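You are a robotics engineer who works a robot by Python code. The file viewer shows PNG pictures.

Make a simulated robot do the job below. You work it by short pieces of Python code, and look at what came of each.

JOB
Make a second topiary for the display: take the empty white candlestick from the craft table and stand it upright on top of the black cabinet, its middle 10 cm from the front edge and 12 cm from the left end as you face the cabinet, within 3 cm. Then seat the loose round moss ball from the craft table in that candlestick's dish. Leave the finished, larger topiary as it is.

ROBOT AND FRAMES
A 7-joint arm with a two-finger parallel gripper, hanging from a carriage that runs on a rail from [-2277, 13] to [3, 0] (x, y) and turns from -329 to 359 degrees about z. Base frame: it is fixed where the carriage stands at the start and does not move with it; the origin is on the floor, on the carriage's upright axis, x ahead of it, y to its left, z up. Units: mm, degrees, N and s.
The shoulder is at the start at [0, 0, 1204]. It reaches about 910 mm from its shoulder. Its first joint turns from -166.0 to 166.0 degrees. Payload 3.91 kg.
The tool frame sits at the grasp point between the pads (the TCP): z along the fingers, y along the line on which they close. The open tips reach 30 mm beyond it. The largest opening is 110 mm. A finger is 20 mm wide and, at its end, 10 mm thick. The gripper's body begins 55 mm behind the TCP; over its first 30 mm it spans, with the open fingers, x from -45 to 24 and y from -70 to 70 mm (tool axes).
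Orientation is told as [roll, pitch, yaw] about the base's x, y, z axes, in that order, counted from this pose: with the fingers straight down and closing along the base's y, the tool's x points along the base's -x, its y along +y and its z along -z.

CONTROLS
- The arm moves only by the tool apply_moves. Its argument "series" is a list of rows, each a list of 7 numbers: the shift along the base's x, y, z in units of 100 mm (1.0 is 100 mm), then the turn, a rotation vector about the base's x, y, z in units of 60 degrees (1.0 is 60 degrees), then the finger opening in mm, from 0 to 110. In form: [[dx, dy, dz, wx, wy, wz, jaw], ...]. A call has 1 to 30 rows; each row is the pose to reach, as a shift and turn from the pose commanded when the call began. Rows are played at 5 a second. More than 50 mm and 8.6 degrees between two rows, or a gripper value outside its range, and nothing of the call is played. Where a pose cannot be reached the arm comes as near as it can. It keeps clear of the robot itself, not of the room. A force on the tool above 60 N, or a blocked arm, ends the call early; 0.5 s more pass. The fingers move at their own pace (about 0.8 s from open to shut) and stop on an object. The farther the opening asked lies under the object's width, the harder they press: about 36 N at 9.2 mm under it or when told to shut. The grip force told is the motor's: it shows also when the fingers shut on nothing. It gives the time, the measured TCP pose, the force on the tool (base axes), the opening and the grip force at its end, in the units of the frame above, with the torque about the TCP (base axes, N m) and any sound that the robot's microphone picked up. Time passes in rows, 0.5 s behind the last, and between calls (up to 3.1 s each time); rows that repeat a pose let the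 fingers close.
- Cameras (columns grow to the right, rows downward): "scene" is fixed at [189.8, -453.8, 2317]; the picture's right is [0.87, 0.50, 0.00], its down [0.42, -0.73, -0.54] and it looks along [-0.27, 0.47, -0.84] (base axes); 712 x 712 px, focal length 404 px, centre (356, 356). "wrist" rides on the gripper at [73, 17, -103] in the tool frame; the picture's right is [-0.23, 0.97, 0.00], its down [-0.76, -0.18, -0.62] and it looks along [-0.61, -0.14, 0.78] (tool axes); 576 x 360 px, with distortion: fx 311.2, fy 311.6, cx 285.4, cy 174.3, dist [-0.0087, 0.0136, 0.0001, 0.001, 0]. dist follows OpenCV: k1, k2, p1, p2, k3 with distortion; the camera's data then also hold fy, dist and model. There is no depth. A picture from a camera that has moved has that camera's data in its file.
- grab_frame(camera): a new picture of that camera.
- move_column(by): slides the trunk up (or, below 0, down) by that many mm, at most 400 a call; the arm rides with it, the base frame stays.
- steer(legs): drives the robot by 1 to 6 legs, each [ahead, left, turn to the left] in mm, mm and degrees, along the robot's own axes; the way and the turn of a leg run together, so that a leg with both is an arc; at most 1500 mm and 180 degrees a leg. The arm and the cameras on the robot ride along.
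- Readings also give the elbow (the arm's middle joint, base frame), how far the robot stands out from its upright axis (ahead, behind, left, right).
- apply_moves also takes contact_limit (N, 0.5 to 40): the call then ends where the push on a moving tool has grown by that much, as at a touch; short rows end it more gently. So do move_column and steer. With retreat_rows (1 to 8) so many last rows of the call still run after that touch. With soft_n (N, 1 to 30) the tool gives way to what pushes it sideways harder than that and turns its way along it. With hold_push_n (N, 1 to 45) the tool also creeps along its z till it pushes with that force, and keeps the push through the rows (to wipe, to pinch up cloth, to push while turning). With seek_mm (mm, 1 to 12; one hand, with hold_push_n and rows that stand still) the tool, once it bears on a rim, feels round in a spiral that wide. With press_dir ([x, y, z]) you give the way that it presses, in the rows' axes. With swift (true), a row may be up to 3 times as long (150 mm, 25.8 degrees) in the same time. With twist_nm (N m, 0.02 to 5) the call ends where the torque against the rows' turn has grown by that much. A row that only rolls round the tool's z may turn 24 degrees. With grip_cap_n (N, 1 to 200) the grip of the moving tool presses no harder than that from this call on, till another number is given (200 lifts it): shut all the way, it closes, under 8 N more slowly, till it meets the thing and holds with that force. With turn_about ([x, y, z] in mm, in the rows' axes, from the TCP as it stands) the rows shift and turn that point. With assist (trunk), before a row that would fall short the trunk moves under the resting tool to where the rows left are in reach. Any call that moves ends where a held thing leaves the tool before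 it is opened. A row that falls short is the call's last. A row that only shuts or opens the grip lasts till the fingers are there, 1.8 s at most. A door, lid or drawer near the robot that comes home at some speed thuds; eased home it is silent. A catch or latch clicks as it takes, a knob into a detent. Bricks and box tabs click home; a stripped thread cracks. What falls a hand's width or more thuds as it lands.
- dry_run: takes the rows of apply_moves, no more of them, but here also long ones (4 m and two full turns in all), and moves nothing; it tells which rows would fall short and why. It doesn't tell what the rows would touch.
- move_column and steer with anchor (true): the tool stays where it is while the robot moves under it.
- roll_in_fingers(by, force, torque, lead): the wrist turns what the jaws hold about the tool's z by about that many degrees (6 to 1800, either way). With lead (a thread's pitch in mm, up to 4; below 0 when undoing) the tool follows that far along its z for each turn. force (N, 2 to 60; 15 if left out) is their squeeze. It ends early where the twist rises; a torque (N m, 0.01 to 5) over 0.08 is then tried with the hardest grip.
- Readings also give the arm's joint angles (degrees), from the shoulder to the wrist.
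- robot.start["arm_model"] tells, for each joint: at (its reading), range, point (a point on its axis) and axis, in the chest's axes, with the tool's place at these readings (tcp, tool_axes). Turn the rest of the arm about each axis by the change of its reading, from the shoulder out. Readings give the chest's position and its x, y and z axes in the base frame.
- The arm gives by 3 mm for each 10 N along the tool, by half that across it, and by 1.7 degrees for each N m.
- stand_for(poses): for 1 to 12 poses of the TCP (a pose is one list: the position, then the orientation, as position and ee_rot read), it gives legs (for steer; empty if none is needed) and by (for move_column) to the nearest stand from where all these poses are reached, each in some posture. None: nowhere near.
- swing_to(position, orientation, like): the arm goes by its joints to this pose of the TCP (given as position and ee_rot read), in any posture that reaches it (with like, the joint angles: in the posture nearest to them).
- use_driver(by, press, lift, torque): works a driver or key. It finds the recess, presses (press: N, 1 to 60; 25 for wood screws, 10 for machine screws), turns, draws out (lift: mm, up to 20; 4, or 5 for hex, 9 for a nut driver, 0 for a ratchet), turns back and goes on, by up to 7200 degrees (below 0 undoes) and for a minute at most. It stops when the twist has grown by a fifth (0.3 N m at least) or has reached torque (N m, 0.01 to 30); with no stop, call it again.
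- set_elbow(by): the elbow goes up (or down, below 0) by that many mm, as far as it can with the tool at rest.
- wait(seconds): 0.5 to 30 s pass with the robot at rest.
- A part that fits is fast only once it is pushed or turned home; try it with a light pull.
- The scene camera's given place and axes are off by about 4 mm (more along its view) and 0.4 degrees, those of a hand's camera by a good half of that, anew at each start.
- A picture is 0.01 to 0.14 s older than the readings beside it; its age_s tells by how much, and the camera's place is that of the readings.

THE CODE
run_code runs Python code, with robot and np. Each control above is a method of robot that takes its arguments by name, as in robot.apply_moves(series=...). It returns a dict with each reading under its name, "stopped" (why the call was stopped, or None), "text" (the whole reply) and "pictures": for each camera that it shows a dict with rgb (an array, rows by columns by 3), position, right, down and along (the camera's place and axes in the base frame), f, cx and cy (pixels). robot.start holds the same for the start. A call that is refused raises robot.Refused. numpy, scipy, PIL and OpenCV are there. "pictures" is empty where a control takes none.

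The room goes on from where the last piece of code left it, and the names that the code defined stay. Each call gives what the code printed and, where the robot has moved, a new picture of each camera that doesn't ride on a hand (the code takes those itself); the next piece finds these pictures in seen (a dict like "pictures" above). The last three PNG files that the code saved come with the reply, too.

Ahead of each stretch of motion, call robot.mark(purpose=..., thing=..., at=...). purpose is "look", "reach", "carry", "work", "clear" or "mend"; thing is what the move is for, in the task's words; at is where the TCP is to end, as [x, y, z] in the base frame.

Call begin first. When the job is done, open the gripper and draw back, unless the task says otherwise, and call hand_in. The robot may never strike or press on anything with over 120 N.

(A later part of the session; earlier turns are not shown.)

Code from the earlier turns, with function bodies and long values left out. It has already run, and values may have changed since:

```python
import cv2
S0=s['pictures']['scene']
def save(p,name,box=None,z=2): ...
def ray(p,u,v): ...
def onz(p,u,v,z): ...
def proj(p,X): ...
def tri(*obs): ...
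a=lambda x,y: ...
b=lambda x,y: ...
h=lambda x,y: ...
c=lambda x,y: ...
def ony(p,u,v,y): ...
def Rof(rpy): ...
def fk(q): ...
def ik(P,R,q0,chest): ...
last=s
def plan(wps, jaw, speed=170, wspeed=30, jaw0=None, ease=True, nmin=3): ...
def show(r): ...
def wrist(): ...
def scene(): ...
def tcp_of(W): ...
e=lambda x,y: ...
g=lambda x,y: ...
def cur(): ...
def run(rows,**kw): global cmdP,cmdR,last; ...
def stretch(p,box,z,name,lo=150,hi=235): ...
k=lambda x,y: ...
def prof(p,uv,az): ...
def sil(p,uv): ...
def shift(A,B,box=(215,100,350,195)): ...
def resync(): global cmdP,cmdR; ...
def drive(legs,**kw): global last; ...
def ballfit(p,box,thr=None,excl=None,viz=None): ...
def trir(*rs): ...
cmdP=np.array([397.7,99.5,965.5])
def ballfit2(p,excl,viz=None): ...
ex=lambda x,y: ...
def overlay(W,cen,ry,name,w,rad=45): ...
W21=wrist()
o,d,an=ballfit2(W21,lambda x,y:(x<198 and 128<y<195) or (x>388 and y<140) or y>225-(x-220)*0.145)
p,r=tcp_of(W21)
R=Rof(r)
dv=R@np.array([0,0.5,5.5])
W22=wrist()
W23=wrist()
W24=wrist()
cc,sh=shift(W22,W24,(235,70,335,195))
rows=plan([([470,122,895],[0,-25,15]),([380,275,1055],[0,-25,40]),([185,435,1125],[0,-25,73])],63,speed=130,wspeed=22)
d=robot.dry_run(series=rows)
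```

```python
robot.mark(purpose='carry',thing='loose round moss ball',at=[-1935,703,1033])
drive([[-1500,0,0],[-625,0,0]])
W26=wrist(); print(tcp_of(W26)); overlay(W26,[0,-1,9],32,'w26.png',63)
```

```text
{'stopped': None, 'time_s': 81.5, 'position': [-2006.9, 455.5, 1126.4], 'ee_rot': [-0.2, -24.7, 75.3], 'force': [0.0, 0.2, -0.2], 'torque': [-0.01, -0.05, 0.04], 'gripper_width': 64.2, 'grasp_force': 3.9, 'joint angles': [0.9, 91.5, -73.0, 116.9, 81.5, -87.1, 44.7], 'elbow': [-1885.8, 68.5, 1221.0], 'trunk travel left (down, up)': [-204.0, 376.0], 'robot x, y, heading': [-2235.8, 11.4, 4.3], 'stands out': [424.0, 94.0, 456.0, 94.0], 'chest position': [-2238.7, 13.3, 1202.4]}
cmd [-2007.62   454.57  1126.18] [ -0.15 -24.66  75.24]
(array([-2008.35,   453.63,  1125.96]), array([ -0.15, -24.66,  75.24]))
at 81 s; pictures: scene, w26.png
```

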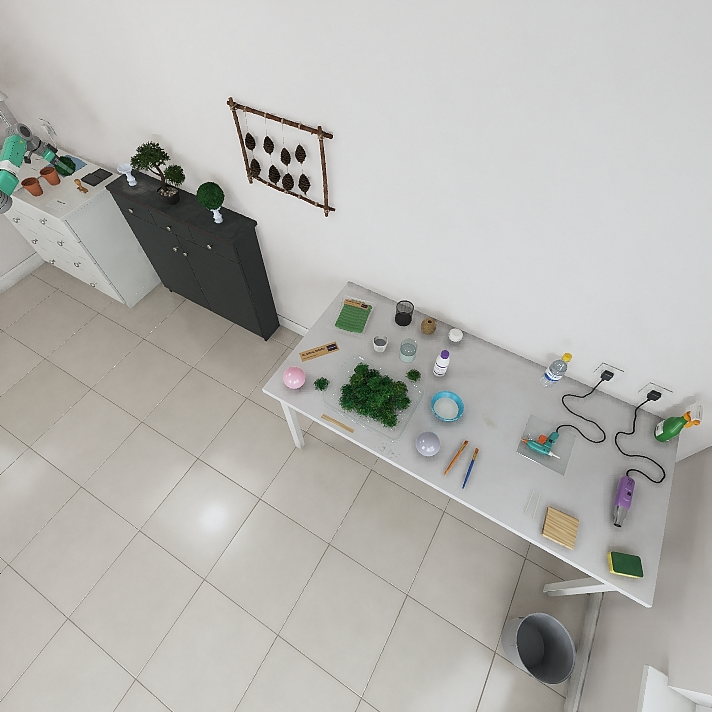

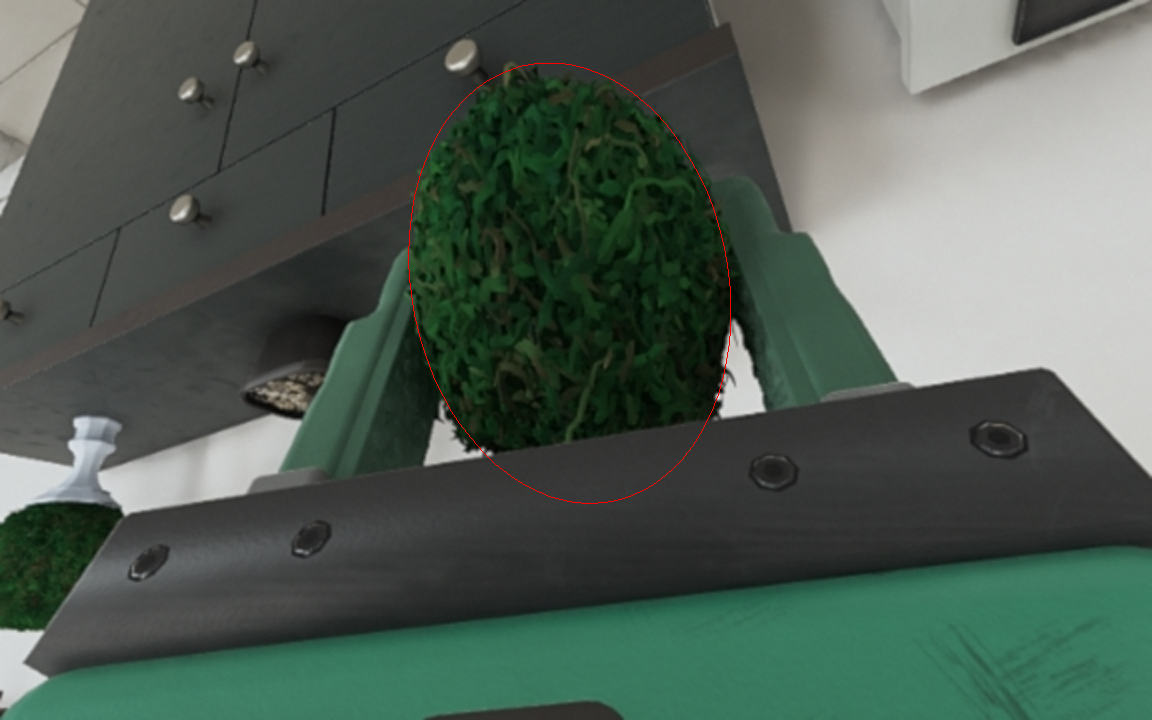

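```python
print('corner',onz(W26,*h(739,51),900))
cmdP=np.array([-2007.2,455.0,1124.5]); cmdR=Rof([0,-25,74.95])
rows=plan([([-1950,660,1095],[0,-25,71.8]),([-1935,703,1064],[0,-25,71.8])],63,speed=115)
d=robot.dry_run(series=rows); print(len(rows),d['text'])
if 'every row is in reach' in d['text']:
    robot.mark(purpose='carry',thing='loose round moss ball',at=[-1935,703,1032])
    run(rows)
    W27=wrist(); S27=scene(); print(tcp_of(W27)); save(W27,'w27.png'); save(S27,'s27.png',(60,100,205,220),7)
```

```text
corner [-2054.72   608.47   900.  ]
12 every row is in reach
{'stopped': None, 'time_s': 84.2, 'position': [-1932.8, 702.2, 1066.1], 'ee_rot': [0.0, -24.3, 71.9], 'force': [-0.2, -0.2, 0.4], 'torque': [-0.02, 0.0, 0.02], 'gripper_width': 64.2, 'grasp_force': 3.8, 'joint angles': [-38.2, 90.0, -79.2, 47.4, 75.3, -74.7, 18.0], 'elbow': [-1999.8, 278.6, 1212.1], "joints allow a turn about the tool's z of": [160.0, -190.0], 'trunk travel left (down, up)': [-204.0, 376.0], 'robot x, y, heading': [-2235.5, 11.3, 4.3], 'stands out': [406.0, 100.0, 700.0, 100.0], 'chest position': [-2237.4, 14.1, 1203.2]}
cmd [-1935.   703.  1064.]
(array([-1934.98,   700.79,  1065.22]), array([ -0.06, -24.43,  72.14]))
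at 84 s; pictures: scene, w27.png, s27.png
```

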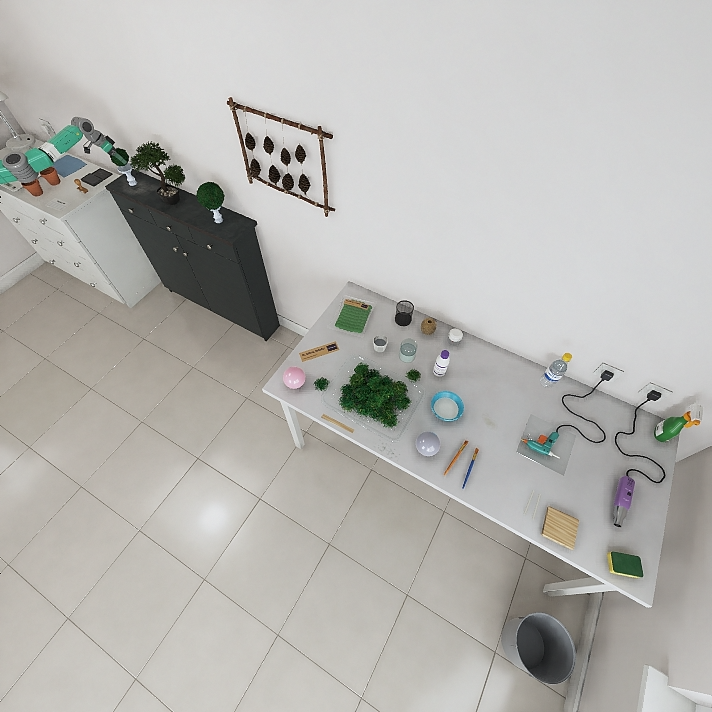

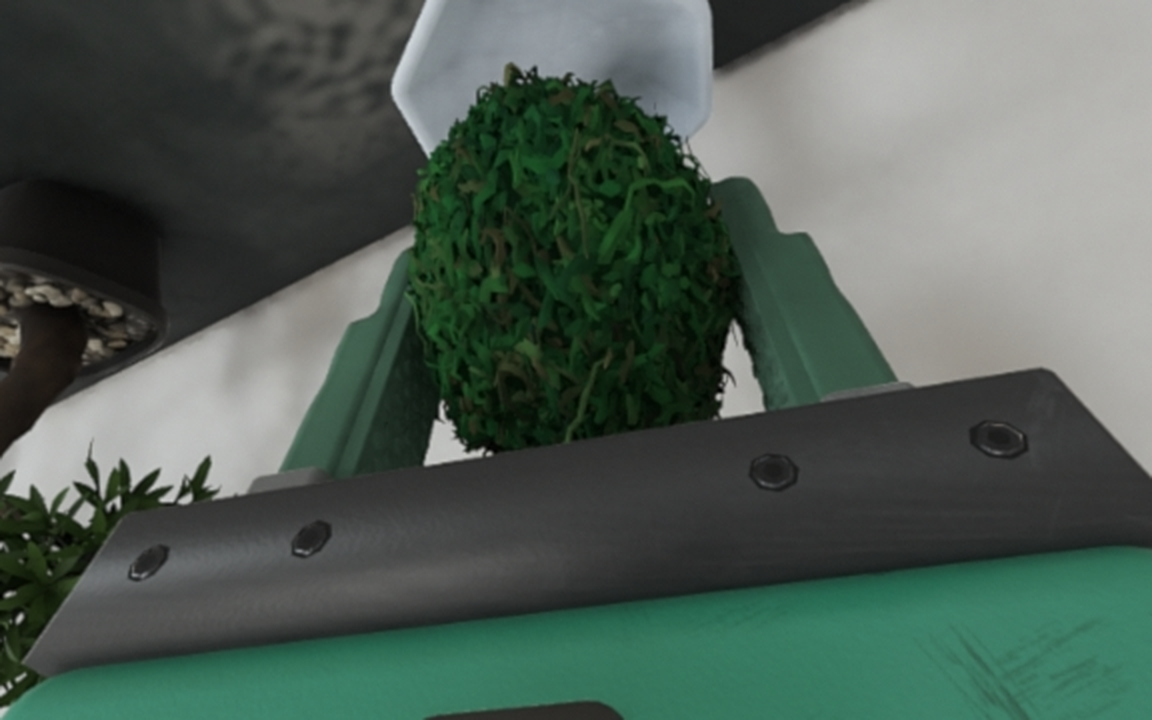

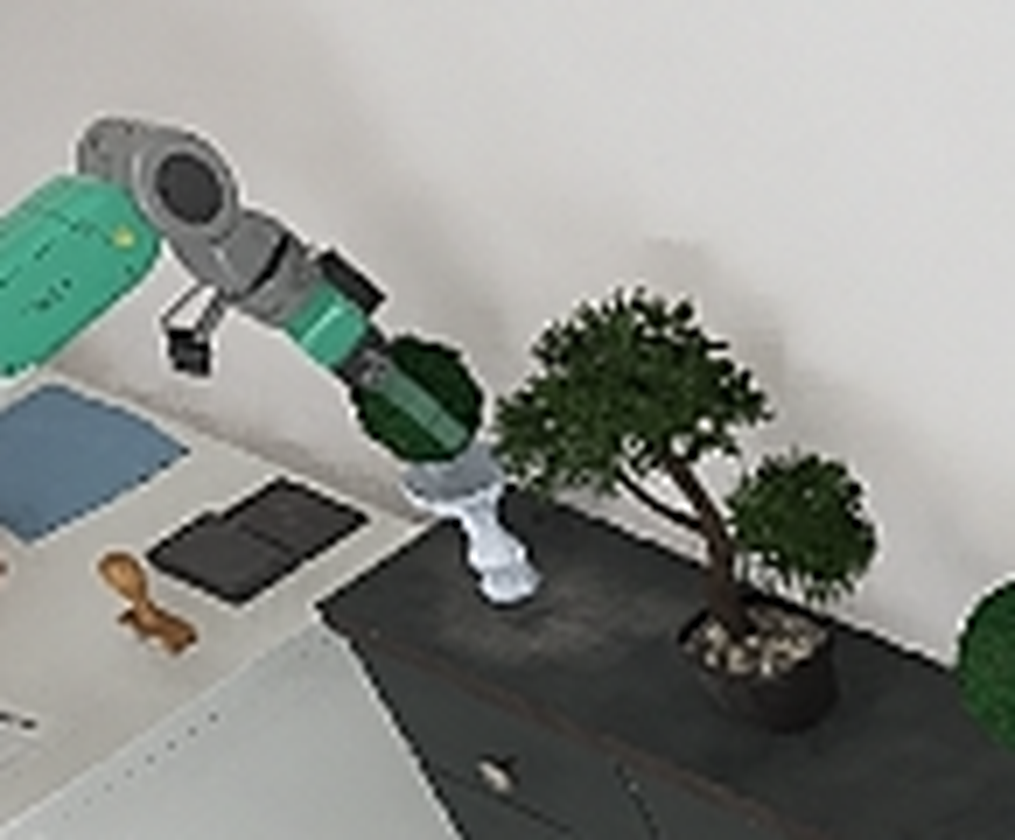

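```python
p,r=tcp_of(W27);R=Rof(r)
for z in (994,996,998):
    P=np.array([onz(W27,*h(*q),z) for q in [(390,90),(711,117),(713,8)]]); print(z,P,(P[0]+P[1])/2,np.linalg.norm(P[0]-P[1]))
print('ball',p+R@np.array([-2,-1,9]))
```

```text
994 [[-1898.33   680.97   994.  ]
 [-1965.41   738.22   994.  ]
 [-1976.57   706.44   994.  ]] [-1931.87   709.59   994.  ] 88.18966656408246
996 [[-1899.57   679.81   996.  ]
 [-1965.67   736.22   996.  ]
 [-1976.66   704.91   996.  ]] [-1932.62   708.02   996.  ] 86.89751027742919
998 [[-1900.81   678.66   998.  ]
 [-1965.92   734.23   998.  ]
 [-1976.75   703.39   998.  ]] [-1933.36   706.45   998.  ] 85.6053539907761
ball [-1932.32   705.76  1057.85]
at 84 s; pictures: none, as the robot has not moved
```

```python
robot.mark(purpose='carry',thing='loose round moss ball',at=[-1935,704,1031])
zs=[4,9,14,19,23,26.5,29,31,32.5,34]
run([[-0.003*min(1,z/14),0.018*min(1,z/14),-z/100,0,0,0,63] for z in zs],contact_limit=2)
W28=wrist(); S28=scene(); print(tcp_of(W28)); save(W28,'w28.png'); save(S28,'s28.png',(90,125,170,205),12)
```

```text
{'stopped': None, 'time_s': 86.8, 'position': [-1934.2, 704.8, 1032.4], 'ee_rot': [0.0, -24.7, 71.9], 'force': [0.9, 0.2, -0.8], 'torque': [0.02, 0.01, -0.01], 'gripper_width': 64.2, 'grasp_force': 3.2, 'joint angles': [-38.2, 87.0, -79.7, 47.7, 73.3, -72.3, 18.5], 'elbow': [-1999.5, 281.2, 1190.1], "joints allow a turn about the tool's z of": [160.0, -190.0], 'trunk travel left (down, up)': [-204.0, 376.0], 'robot x, y, heading': [-2235.5, 11.3, 4.3], 'stands out': [405.0, 100.0, 702.0, 100.0], 'chest position': [-2237.3, 14.1, 1203.2]}
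cmd [-1935.3   704.8  1030. ]
(array([-1935.82,   703.42,  1031.04]), array([ -0.13, -24.54,  72.08]))
at 87 s; pictures: scene, w28.png, s28.png
```

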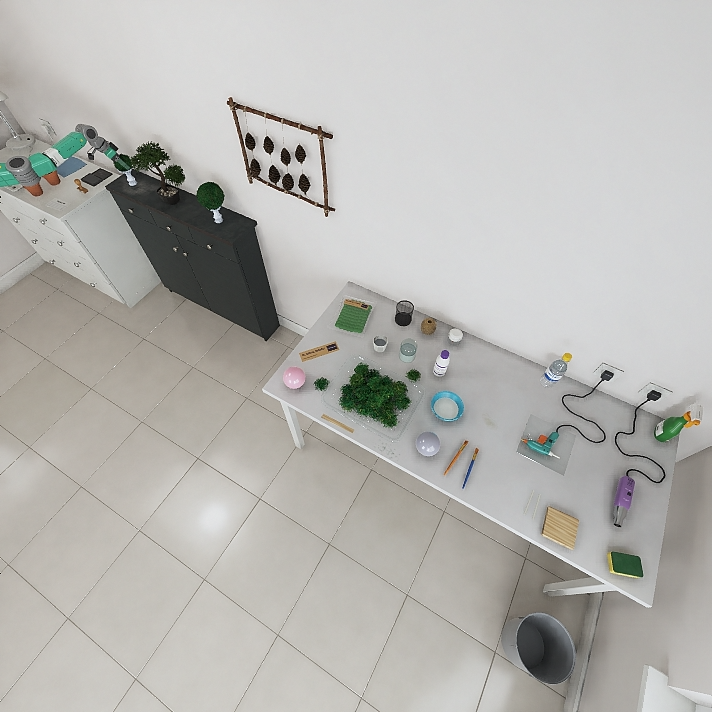

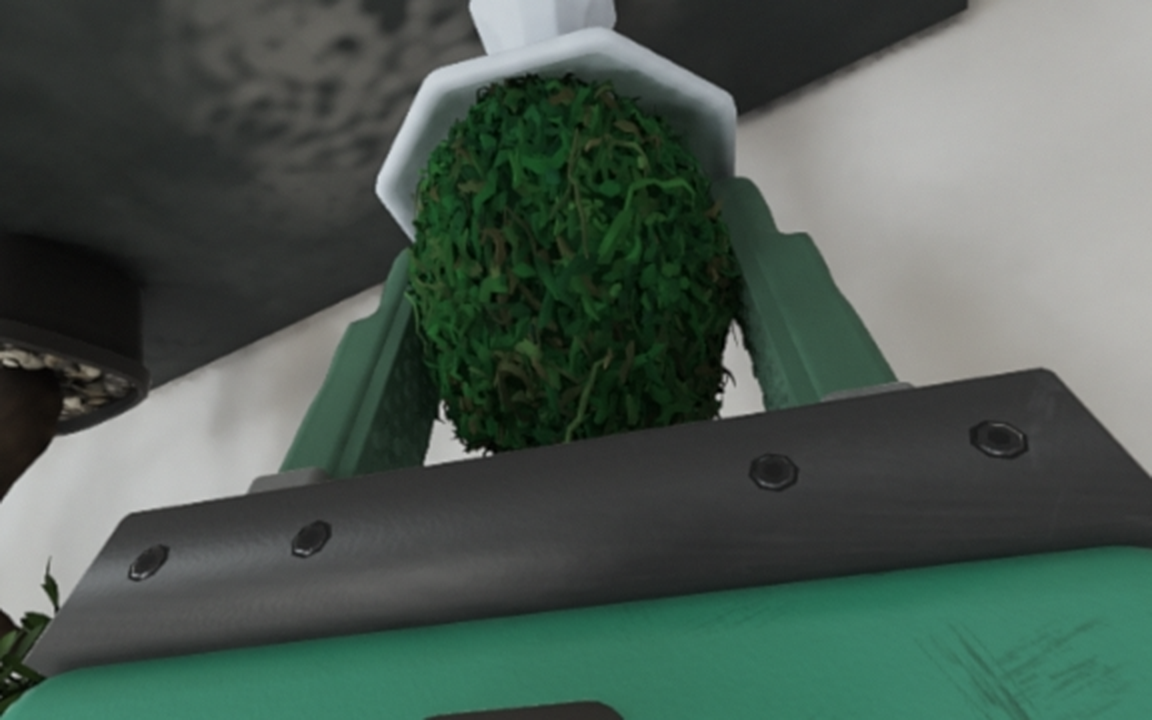

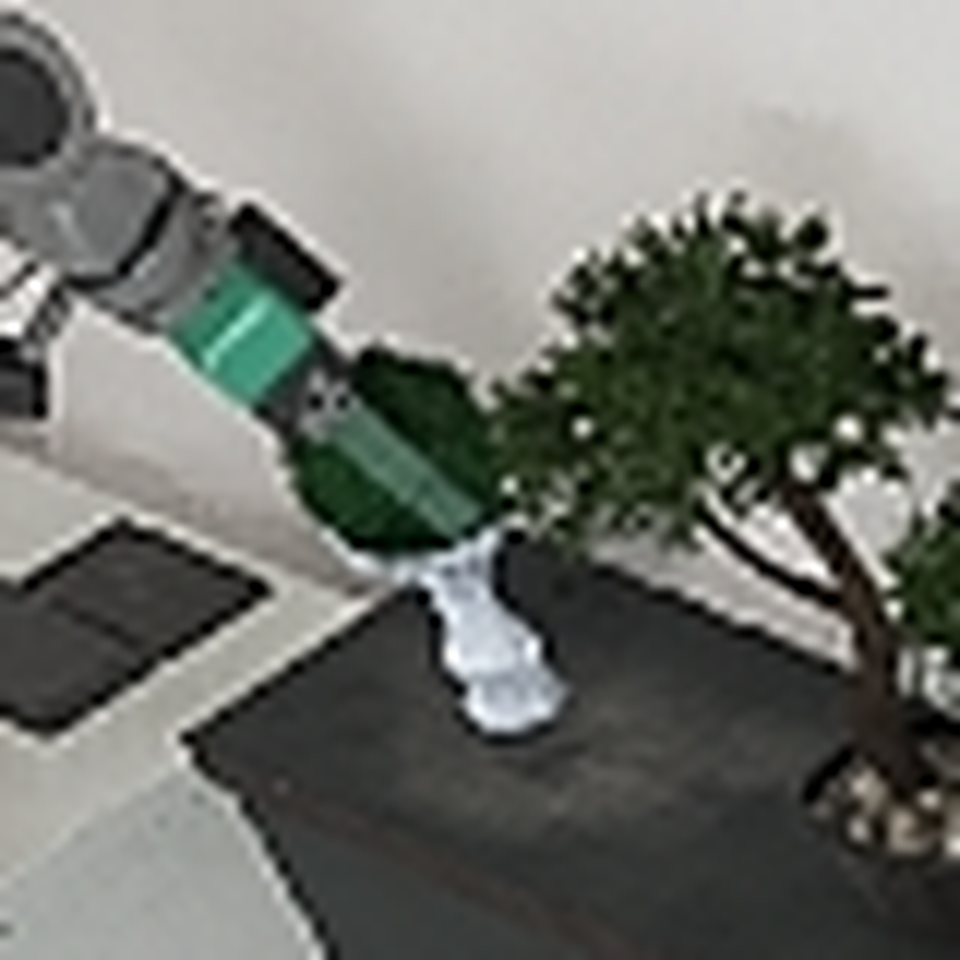

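```python
robot.mark(purpose='clear',thing='loose round moss ball',at=[-1975,520,1100])
run([[0,0,0,0,0,0,w] for w in (70,77,84,92,102,110)])
W29=wrist(); print(tcp_of(W29)); save(W29,'w29.png')
```

```text
{'stopped': None, 'time_s': 88.1, 'position': [-1934.3, 704.8, 1032.5], 'ee_rot': [0.0, -24.4, 71.9], 'force': [0.3, -0.9, 0.1], 'mean force': [0.33, -0.16, 0.14], 'torque': [0.02, -0.02, 0.02], 'gripper_width': 110.2, 'grasp_force': 0.0, 'joint angles': [-38.2, 87.0, -79.7, 47.7, 73.3, -72.3, 18.5], 'elbow': [-1999.5, 281.2, 1190.1], "joints allow a turn about the tool's z of": [160.0, -190.0], 'trunk travel left (down, up)': [-204.0, 376.0], 'robot x, y, heading': [-2235.5, 11.3, 4.3], 'stands out': [423.0, 100.0, 711.0, 100.0], 'chest position': [-2237.4, 14.1, 1203.2]}
cmd [-1935.3   704.8  1030. ]
(array([-1936.05,   703.42,  1031.1 ]), array([ -0.12, -24.53,  72.08]))
at 88 s; pictures: scene, w29.png
```

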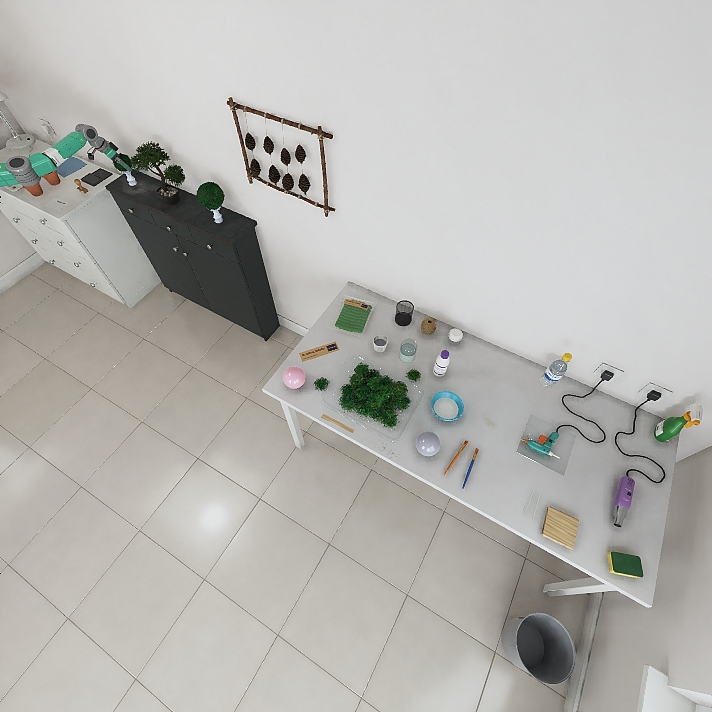

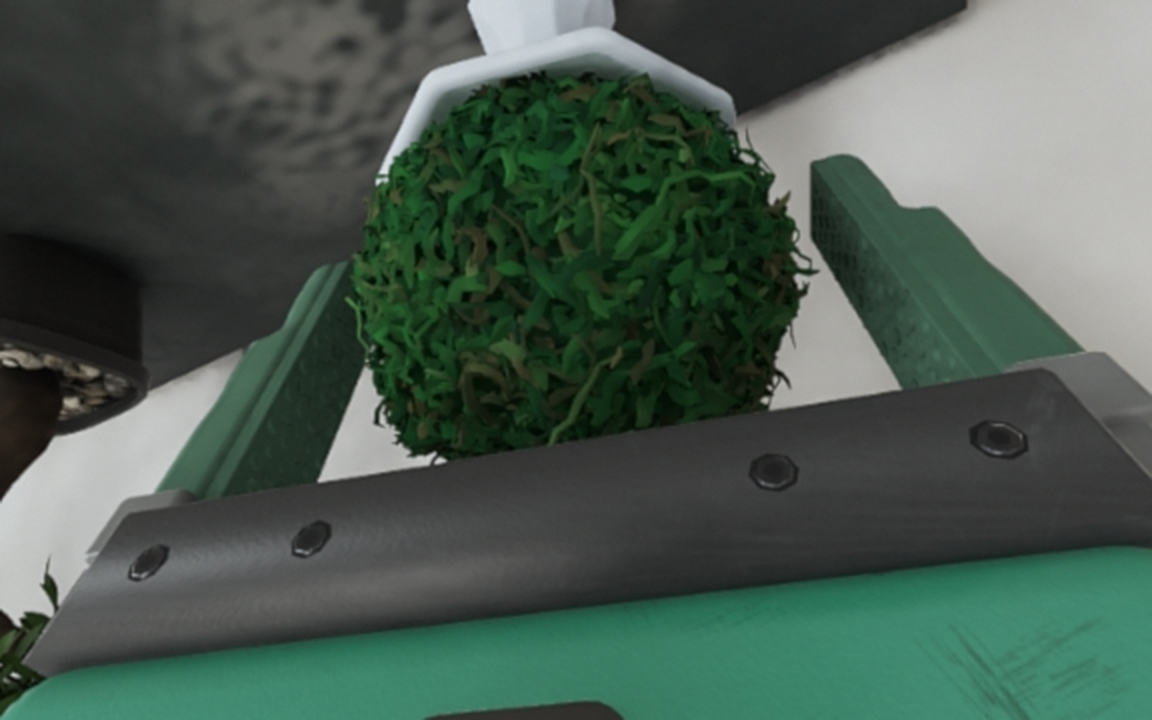

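```python
fw=np.array([np.cos(np.radians(71.9)),np.sin(np.radians(71.9)),0])
E=cmdP-215*fw+[0,0,85]
rows=plan([(cmdP-38*fw+[0,0,45],[0,-25,71.8]),(E,[0,-25,71.8])],110,speed=105)
d=robot.dry_run(series=rows); print(len(rows),d['text'])
if 'every row is in reach' in d['text']:
    robot.mark(purpose='clear',thing='loose round moss ball',at=E.tolist())
    run(rows)
    W30=wrist(); S30=scene(); print(tcp_of(W30)); save(W30,'w30.png'); save(S30,'s30.png',(80,120,270,260),6)
```

```text
12 every row is in reach
{'stopped': None, 'time_s': 91.0, 'position': [-2000.5, 501.1, 1116.8], 'ee_rot': [-0.1, -24.8, 71.8], 'force': [-0.3, 0.4, 0.2], 'torque': [-0.02, 0.02, -0.02], 'gripper_width': 110.2, 'grasp_force': 0.1, 'joint angles': [-5.6, 91.6, -75.5, 109.1, 78.2, -86.3, 46.4], 'elbow': [-1894.2, 110.8, 1217.9], "joints allow a turn about the tool's z of": [140.0, -220.0], 'trunk travel left (down, up)': [-204.0, 376.0], 'robot x, y, heading': [-2235.5, 11.3, 4.3], 'stands out': [417.0, 94.0, 512.0, 94.0], 'chest position': [-2237.4, 12.8, 1201.4]}
cmd [-2002.1    500.44  1115.  ]
(array([-2002.51,   500.23,  1116.23]), array([ -0.27, -24.73,  72.08]))
at 91 s; pictures: scene, w30.png, s30.png
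```

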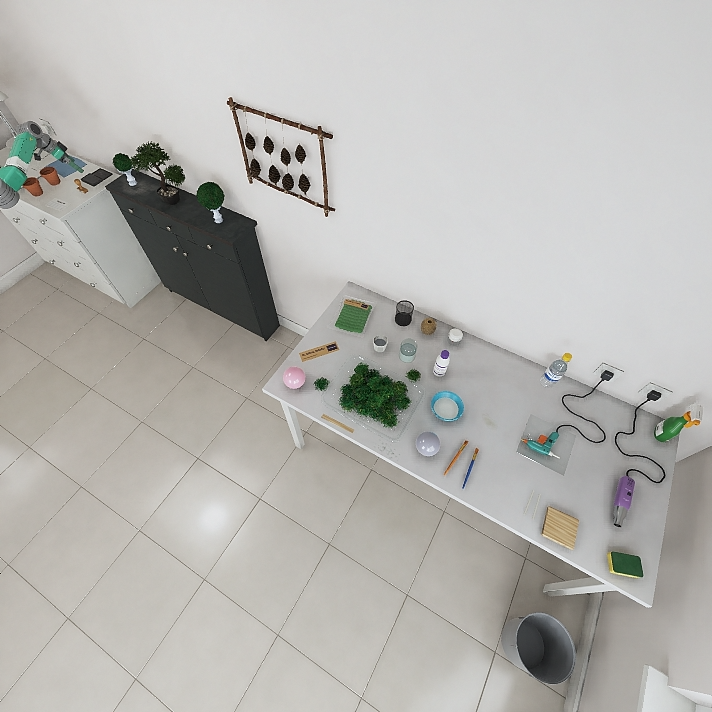

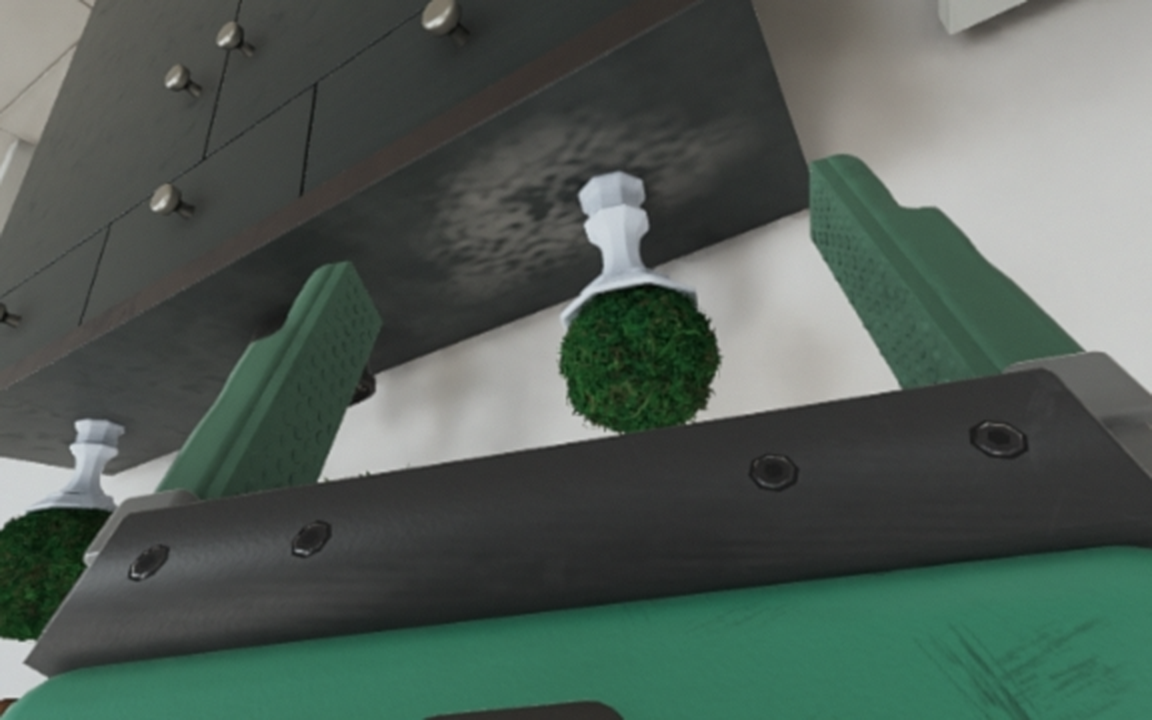

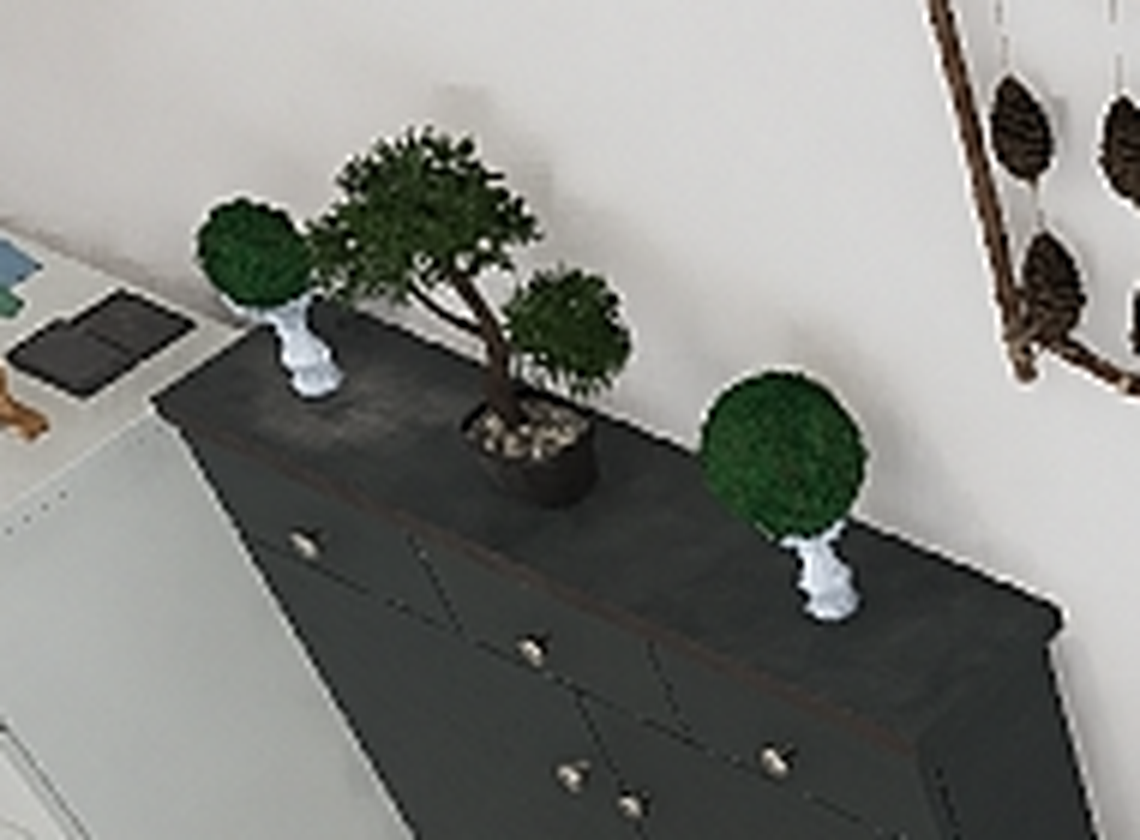

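```python
W31=wrist(); S31=scene()
print('left',[onz(W31,*h(*q),900) for q in [(752,0),(806,165)]],'front',[onz(W31,*h(*q),900) for q in [(703,1),(320,217)]])
print('foot',(onz(W31,*h(579,195),902)+onz(W31,*h(645,199),902))/2)
print('ball',tri((W31,*h(639,358)),(S31,80+255/6-.5,120+254/6-.5)))
A=cv2.GaussianBlur(S0['rgb'],(0,0),1).astype(float);Bq=cv2.GaussianBlur(S31['rgb'],(0,0),1).astype(float)
save(np.clip(np.abs(A-Bq*np.median(A)/np.median(Bq))*4,0,255).astype(np.uint8),'diff.png',z=1.5); save(W31,'w31.png')
```

```text
left [array([-2053.72,   624.48,   900.  ]), array([-2052.78,   760.07,   900.  ])] front [array([-2033.13,   611.4 ,   900.  ]), array([-1765.09,   612.55,   900.  ])]
foot [-1934.24   709.31   902.  ]
ball (array([-1939.4,   700.2,  1030.7]), [2.3, 2.3])
at 91 s; pictures: diff.png, w31.png
```

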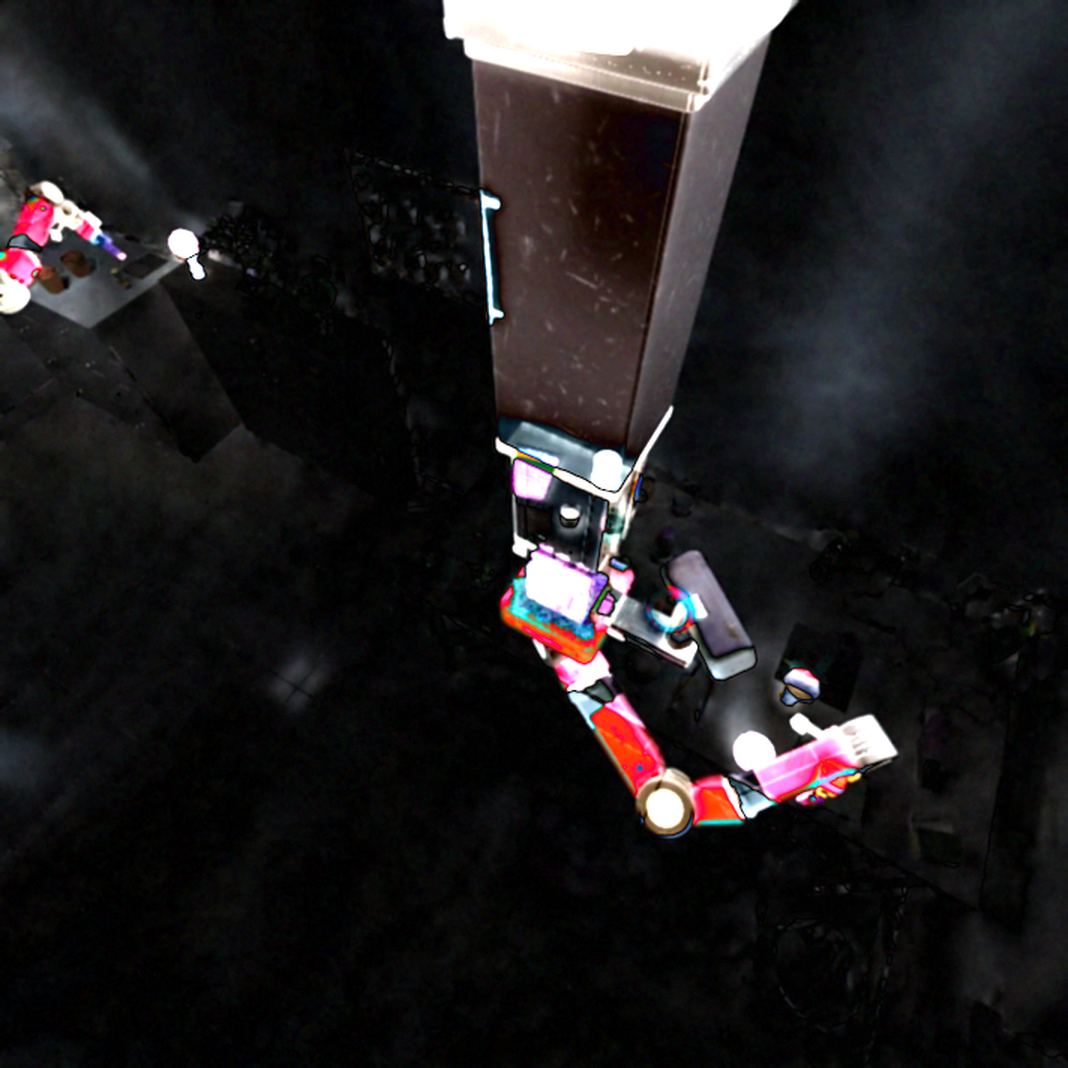

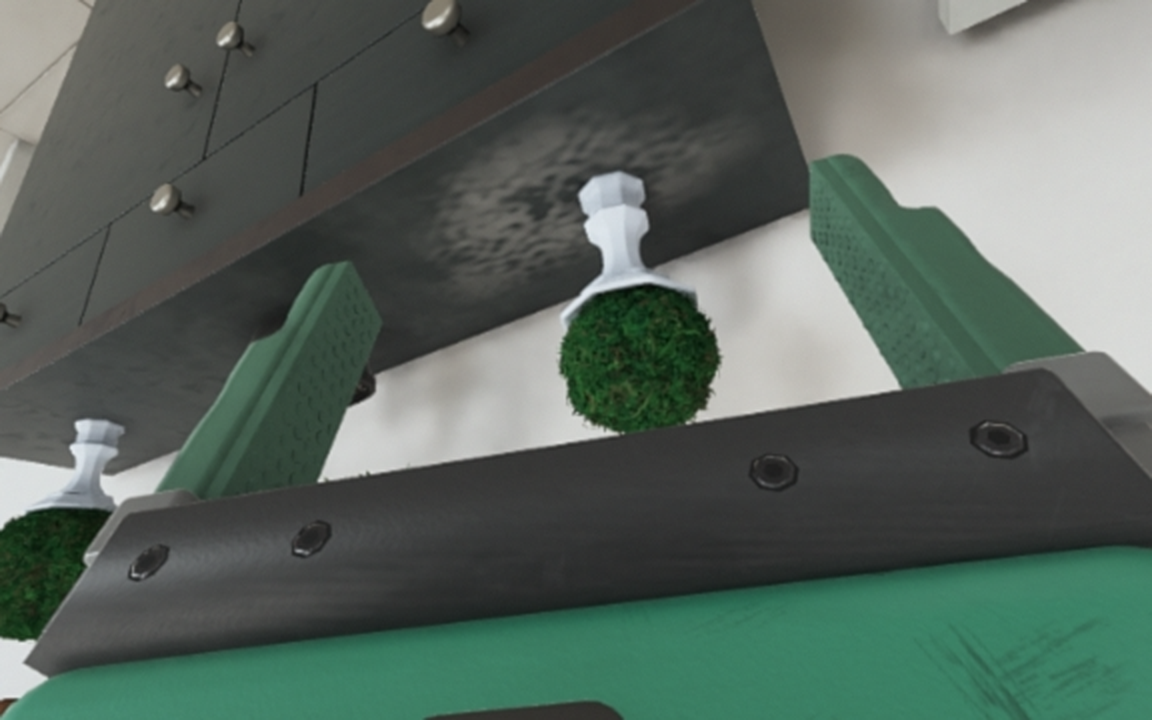

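Request:
hand_in()

```text
Handed in.
```

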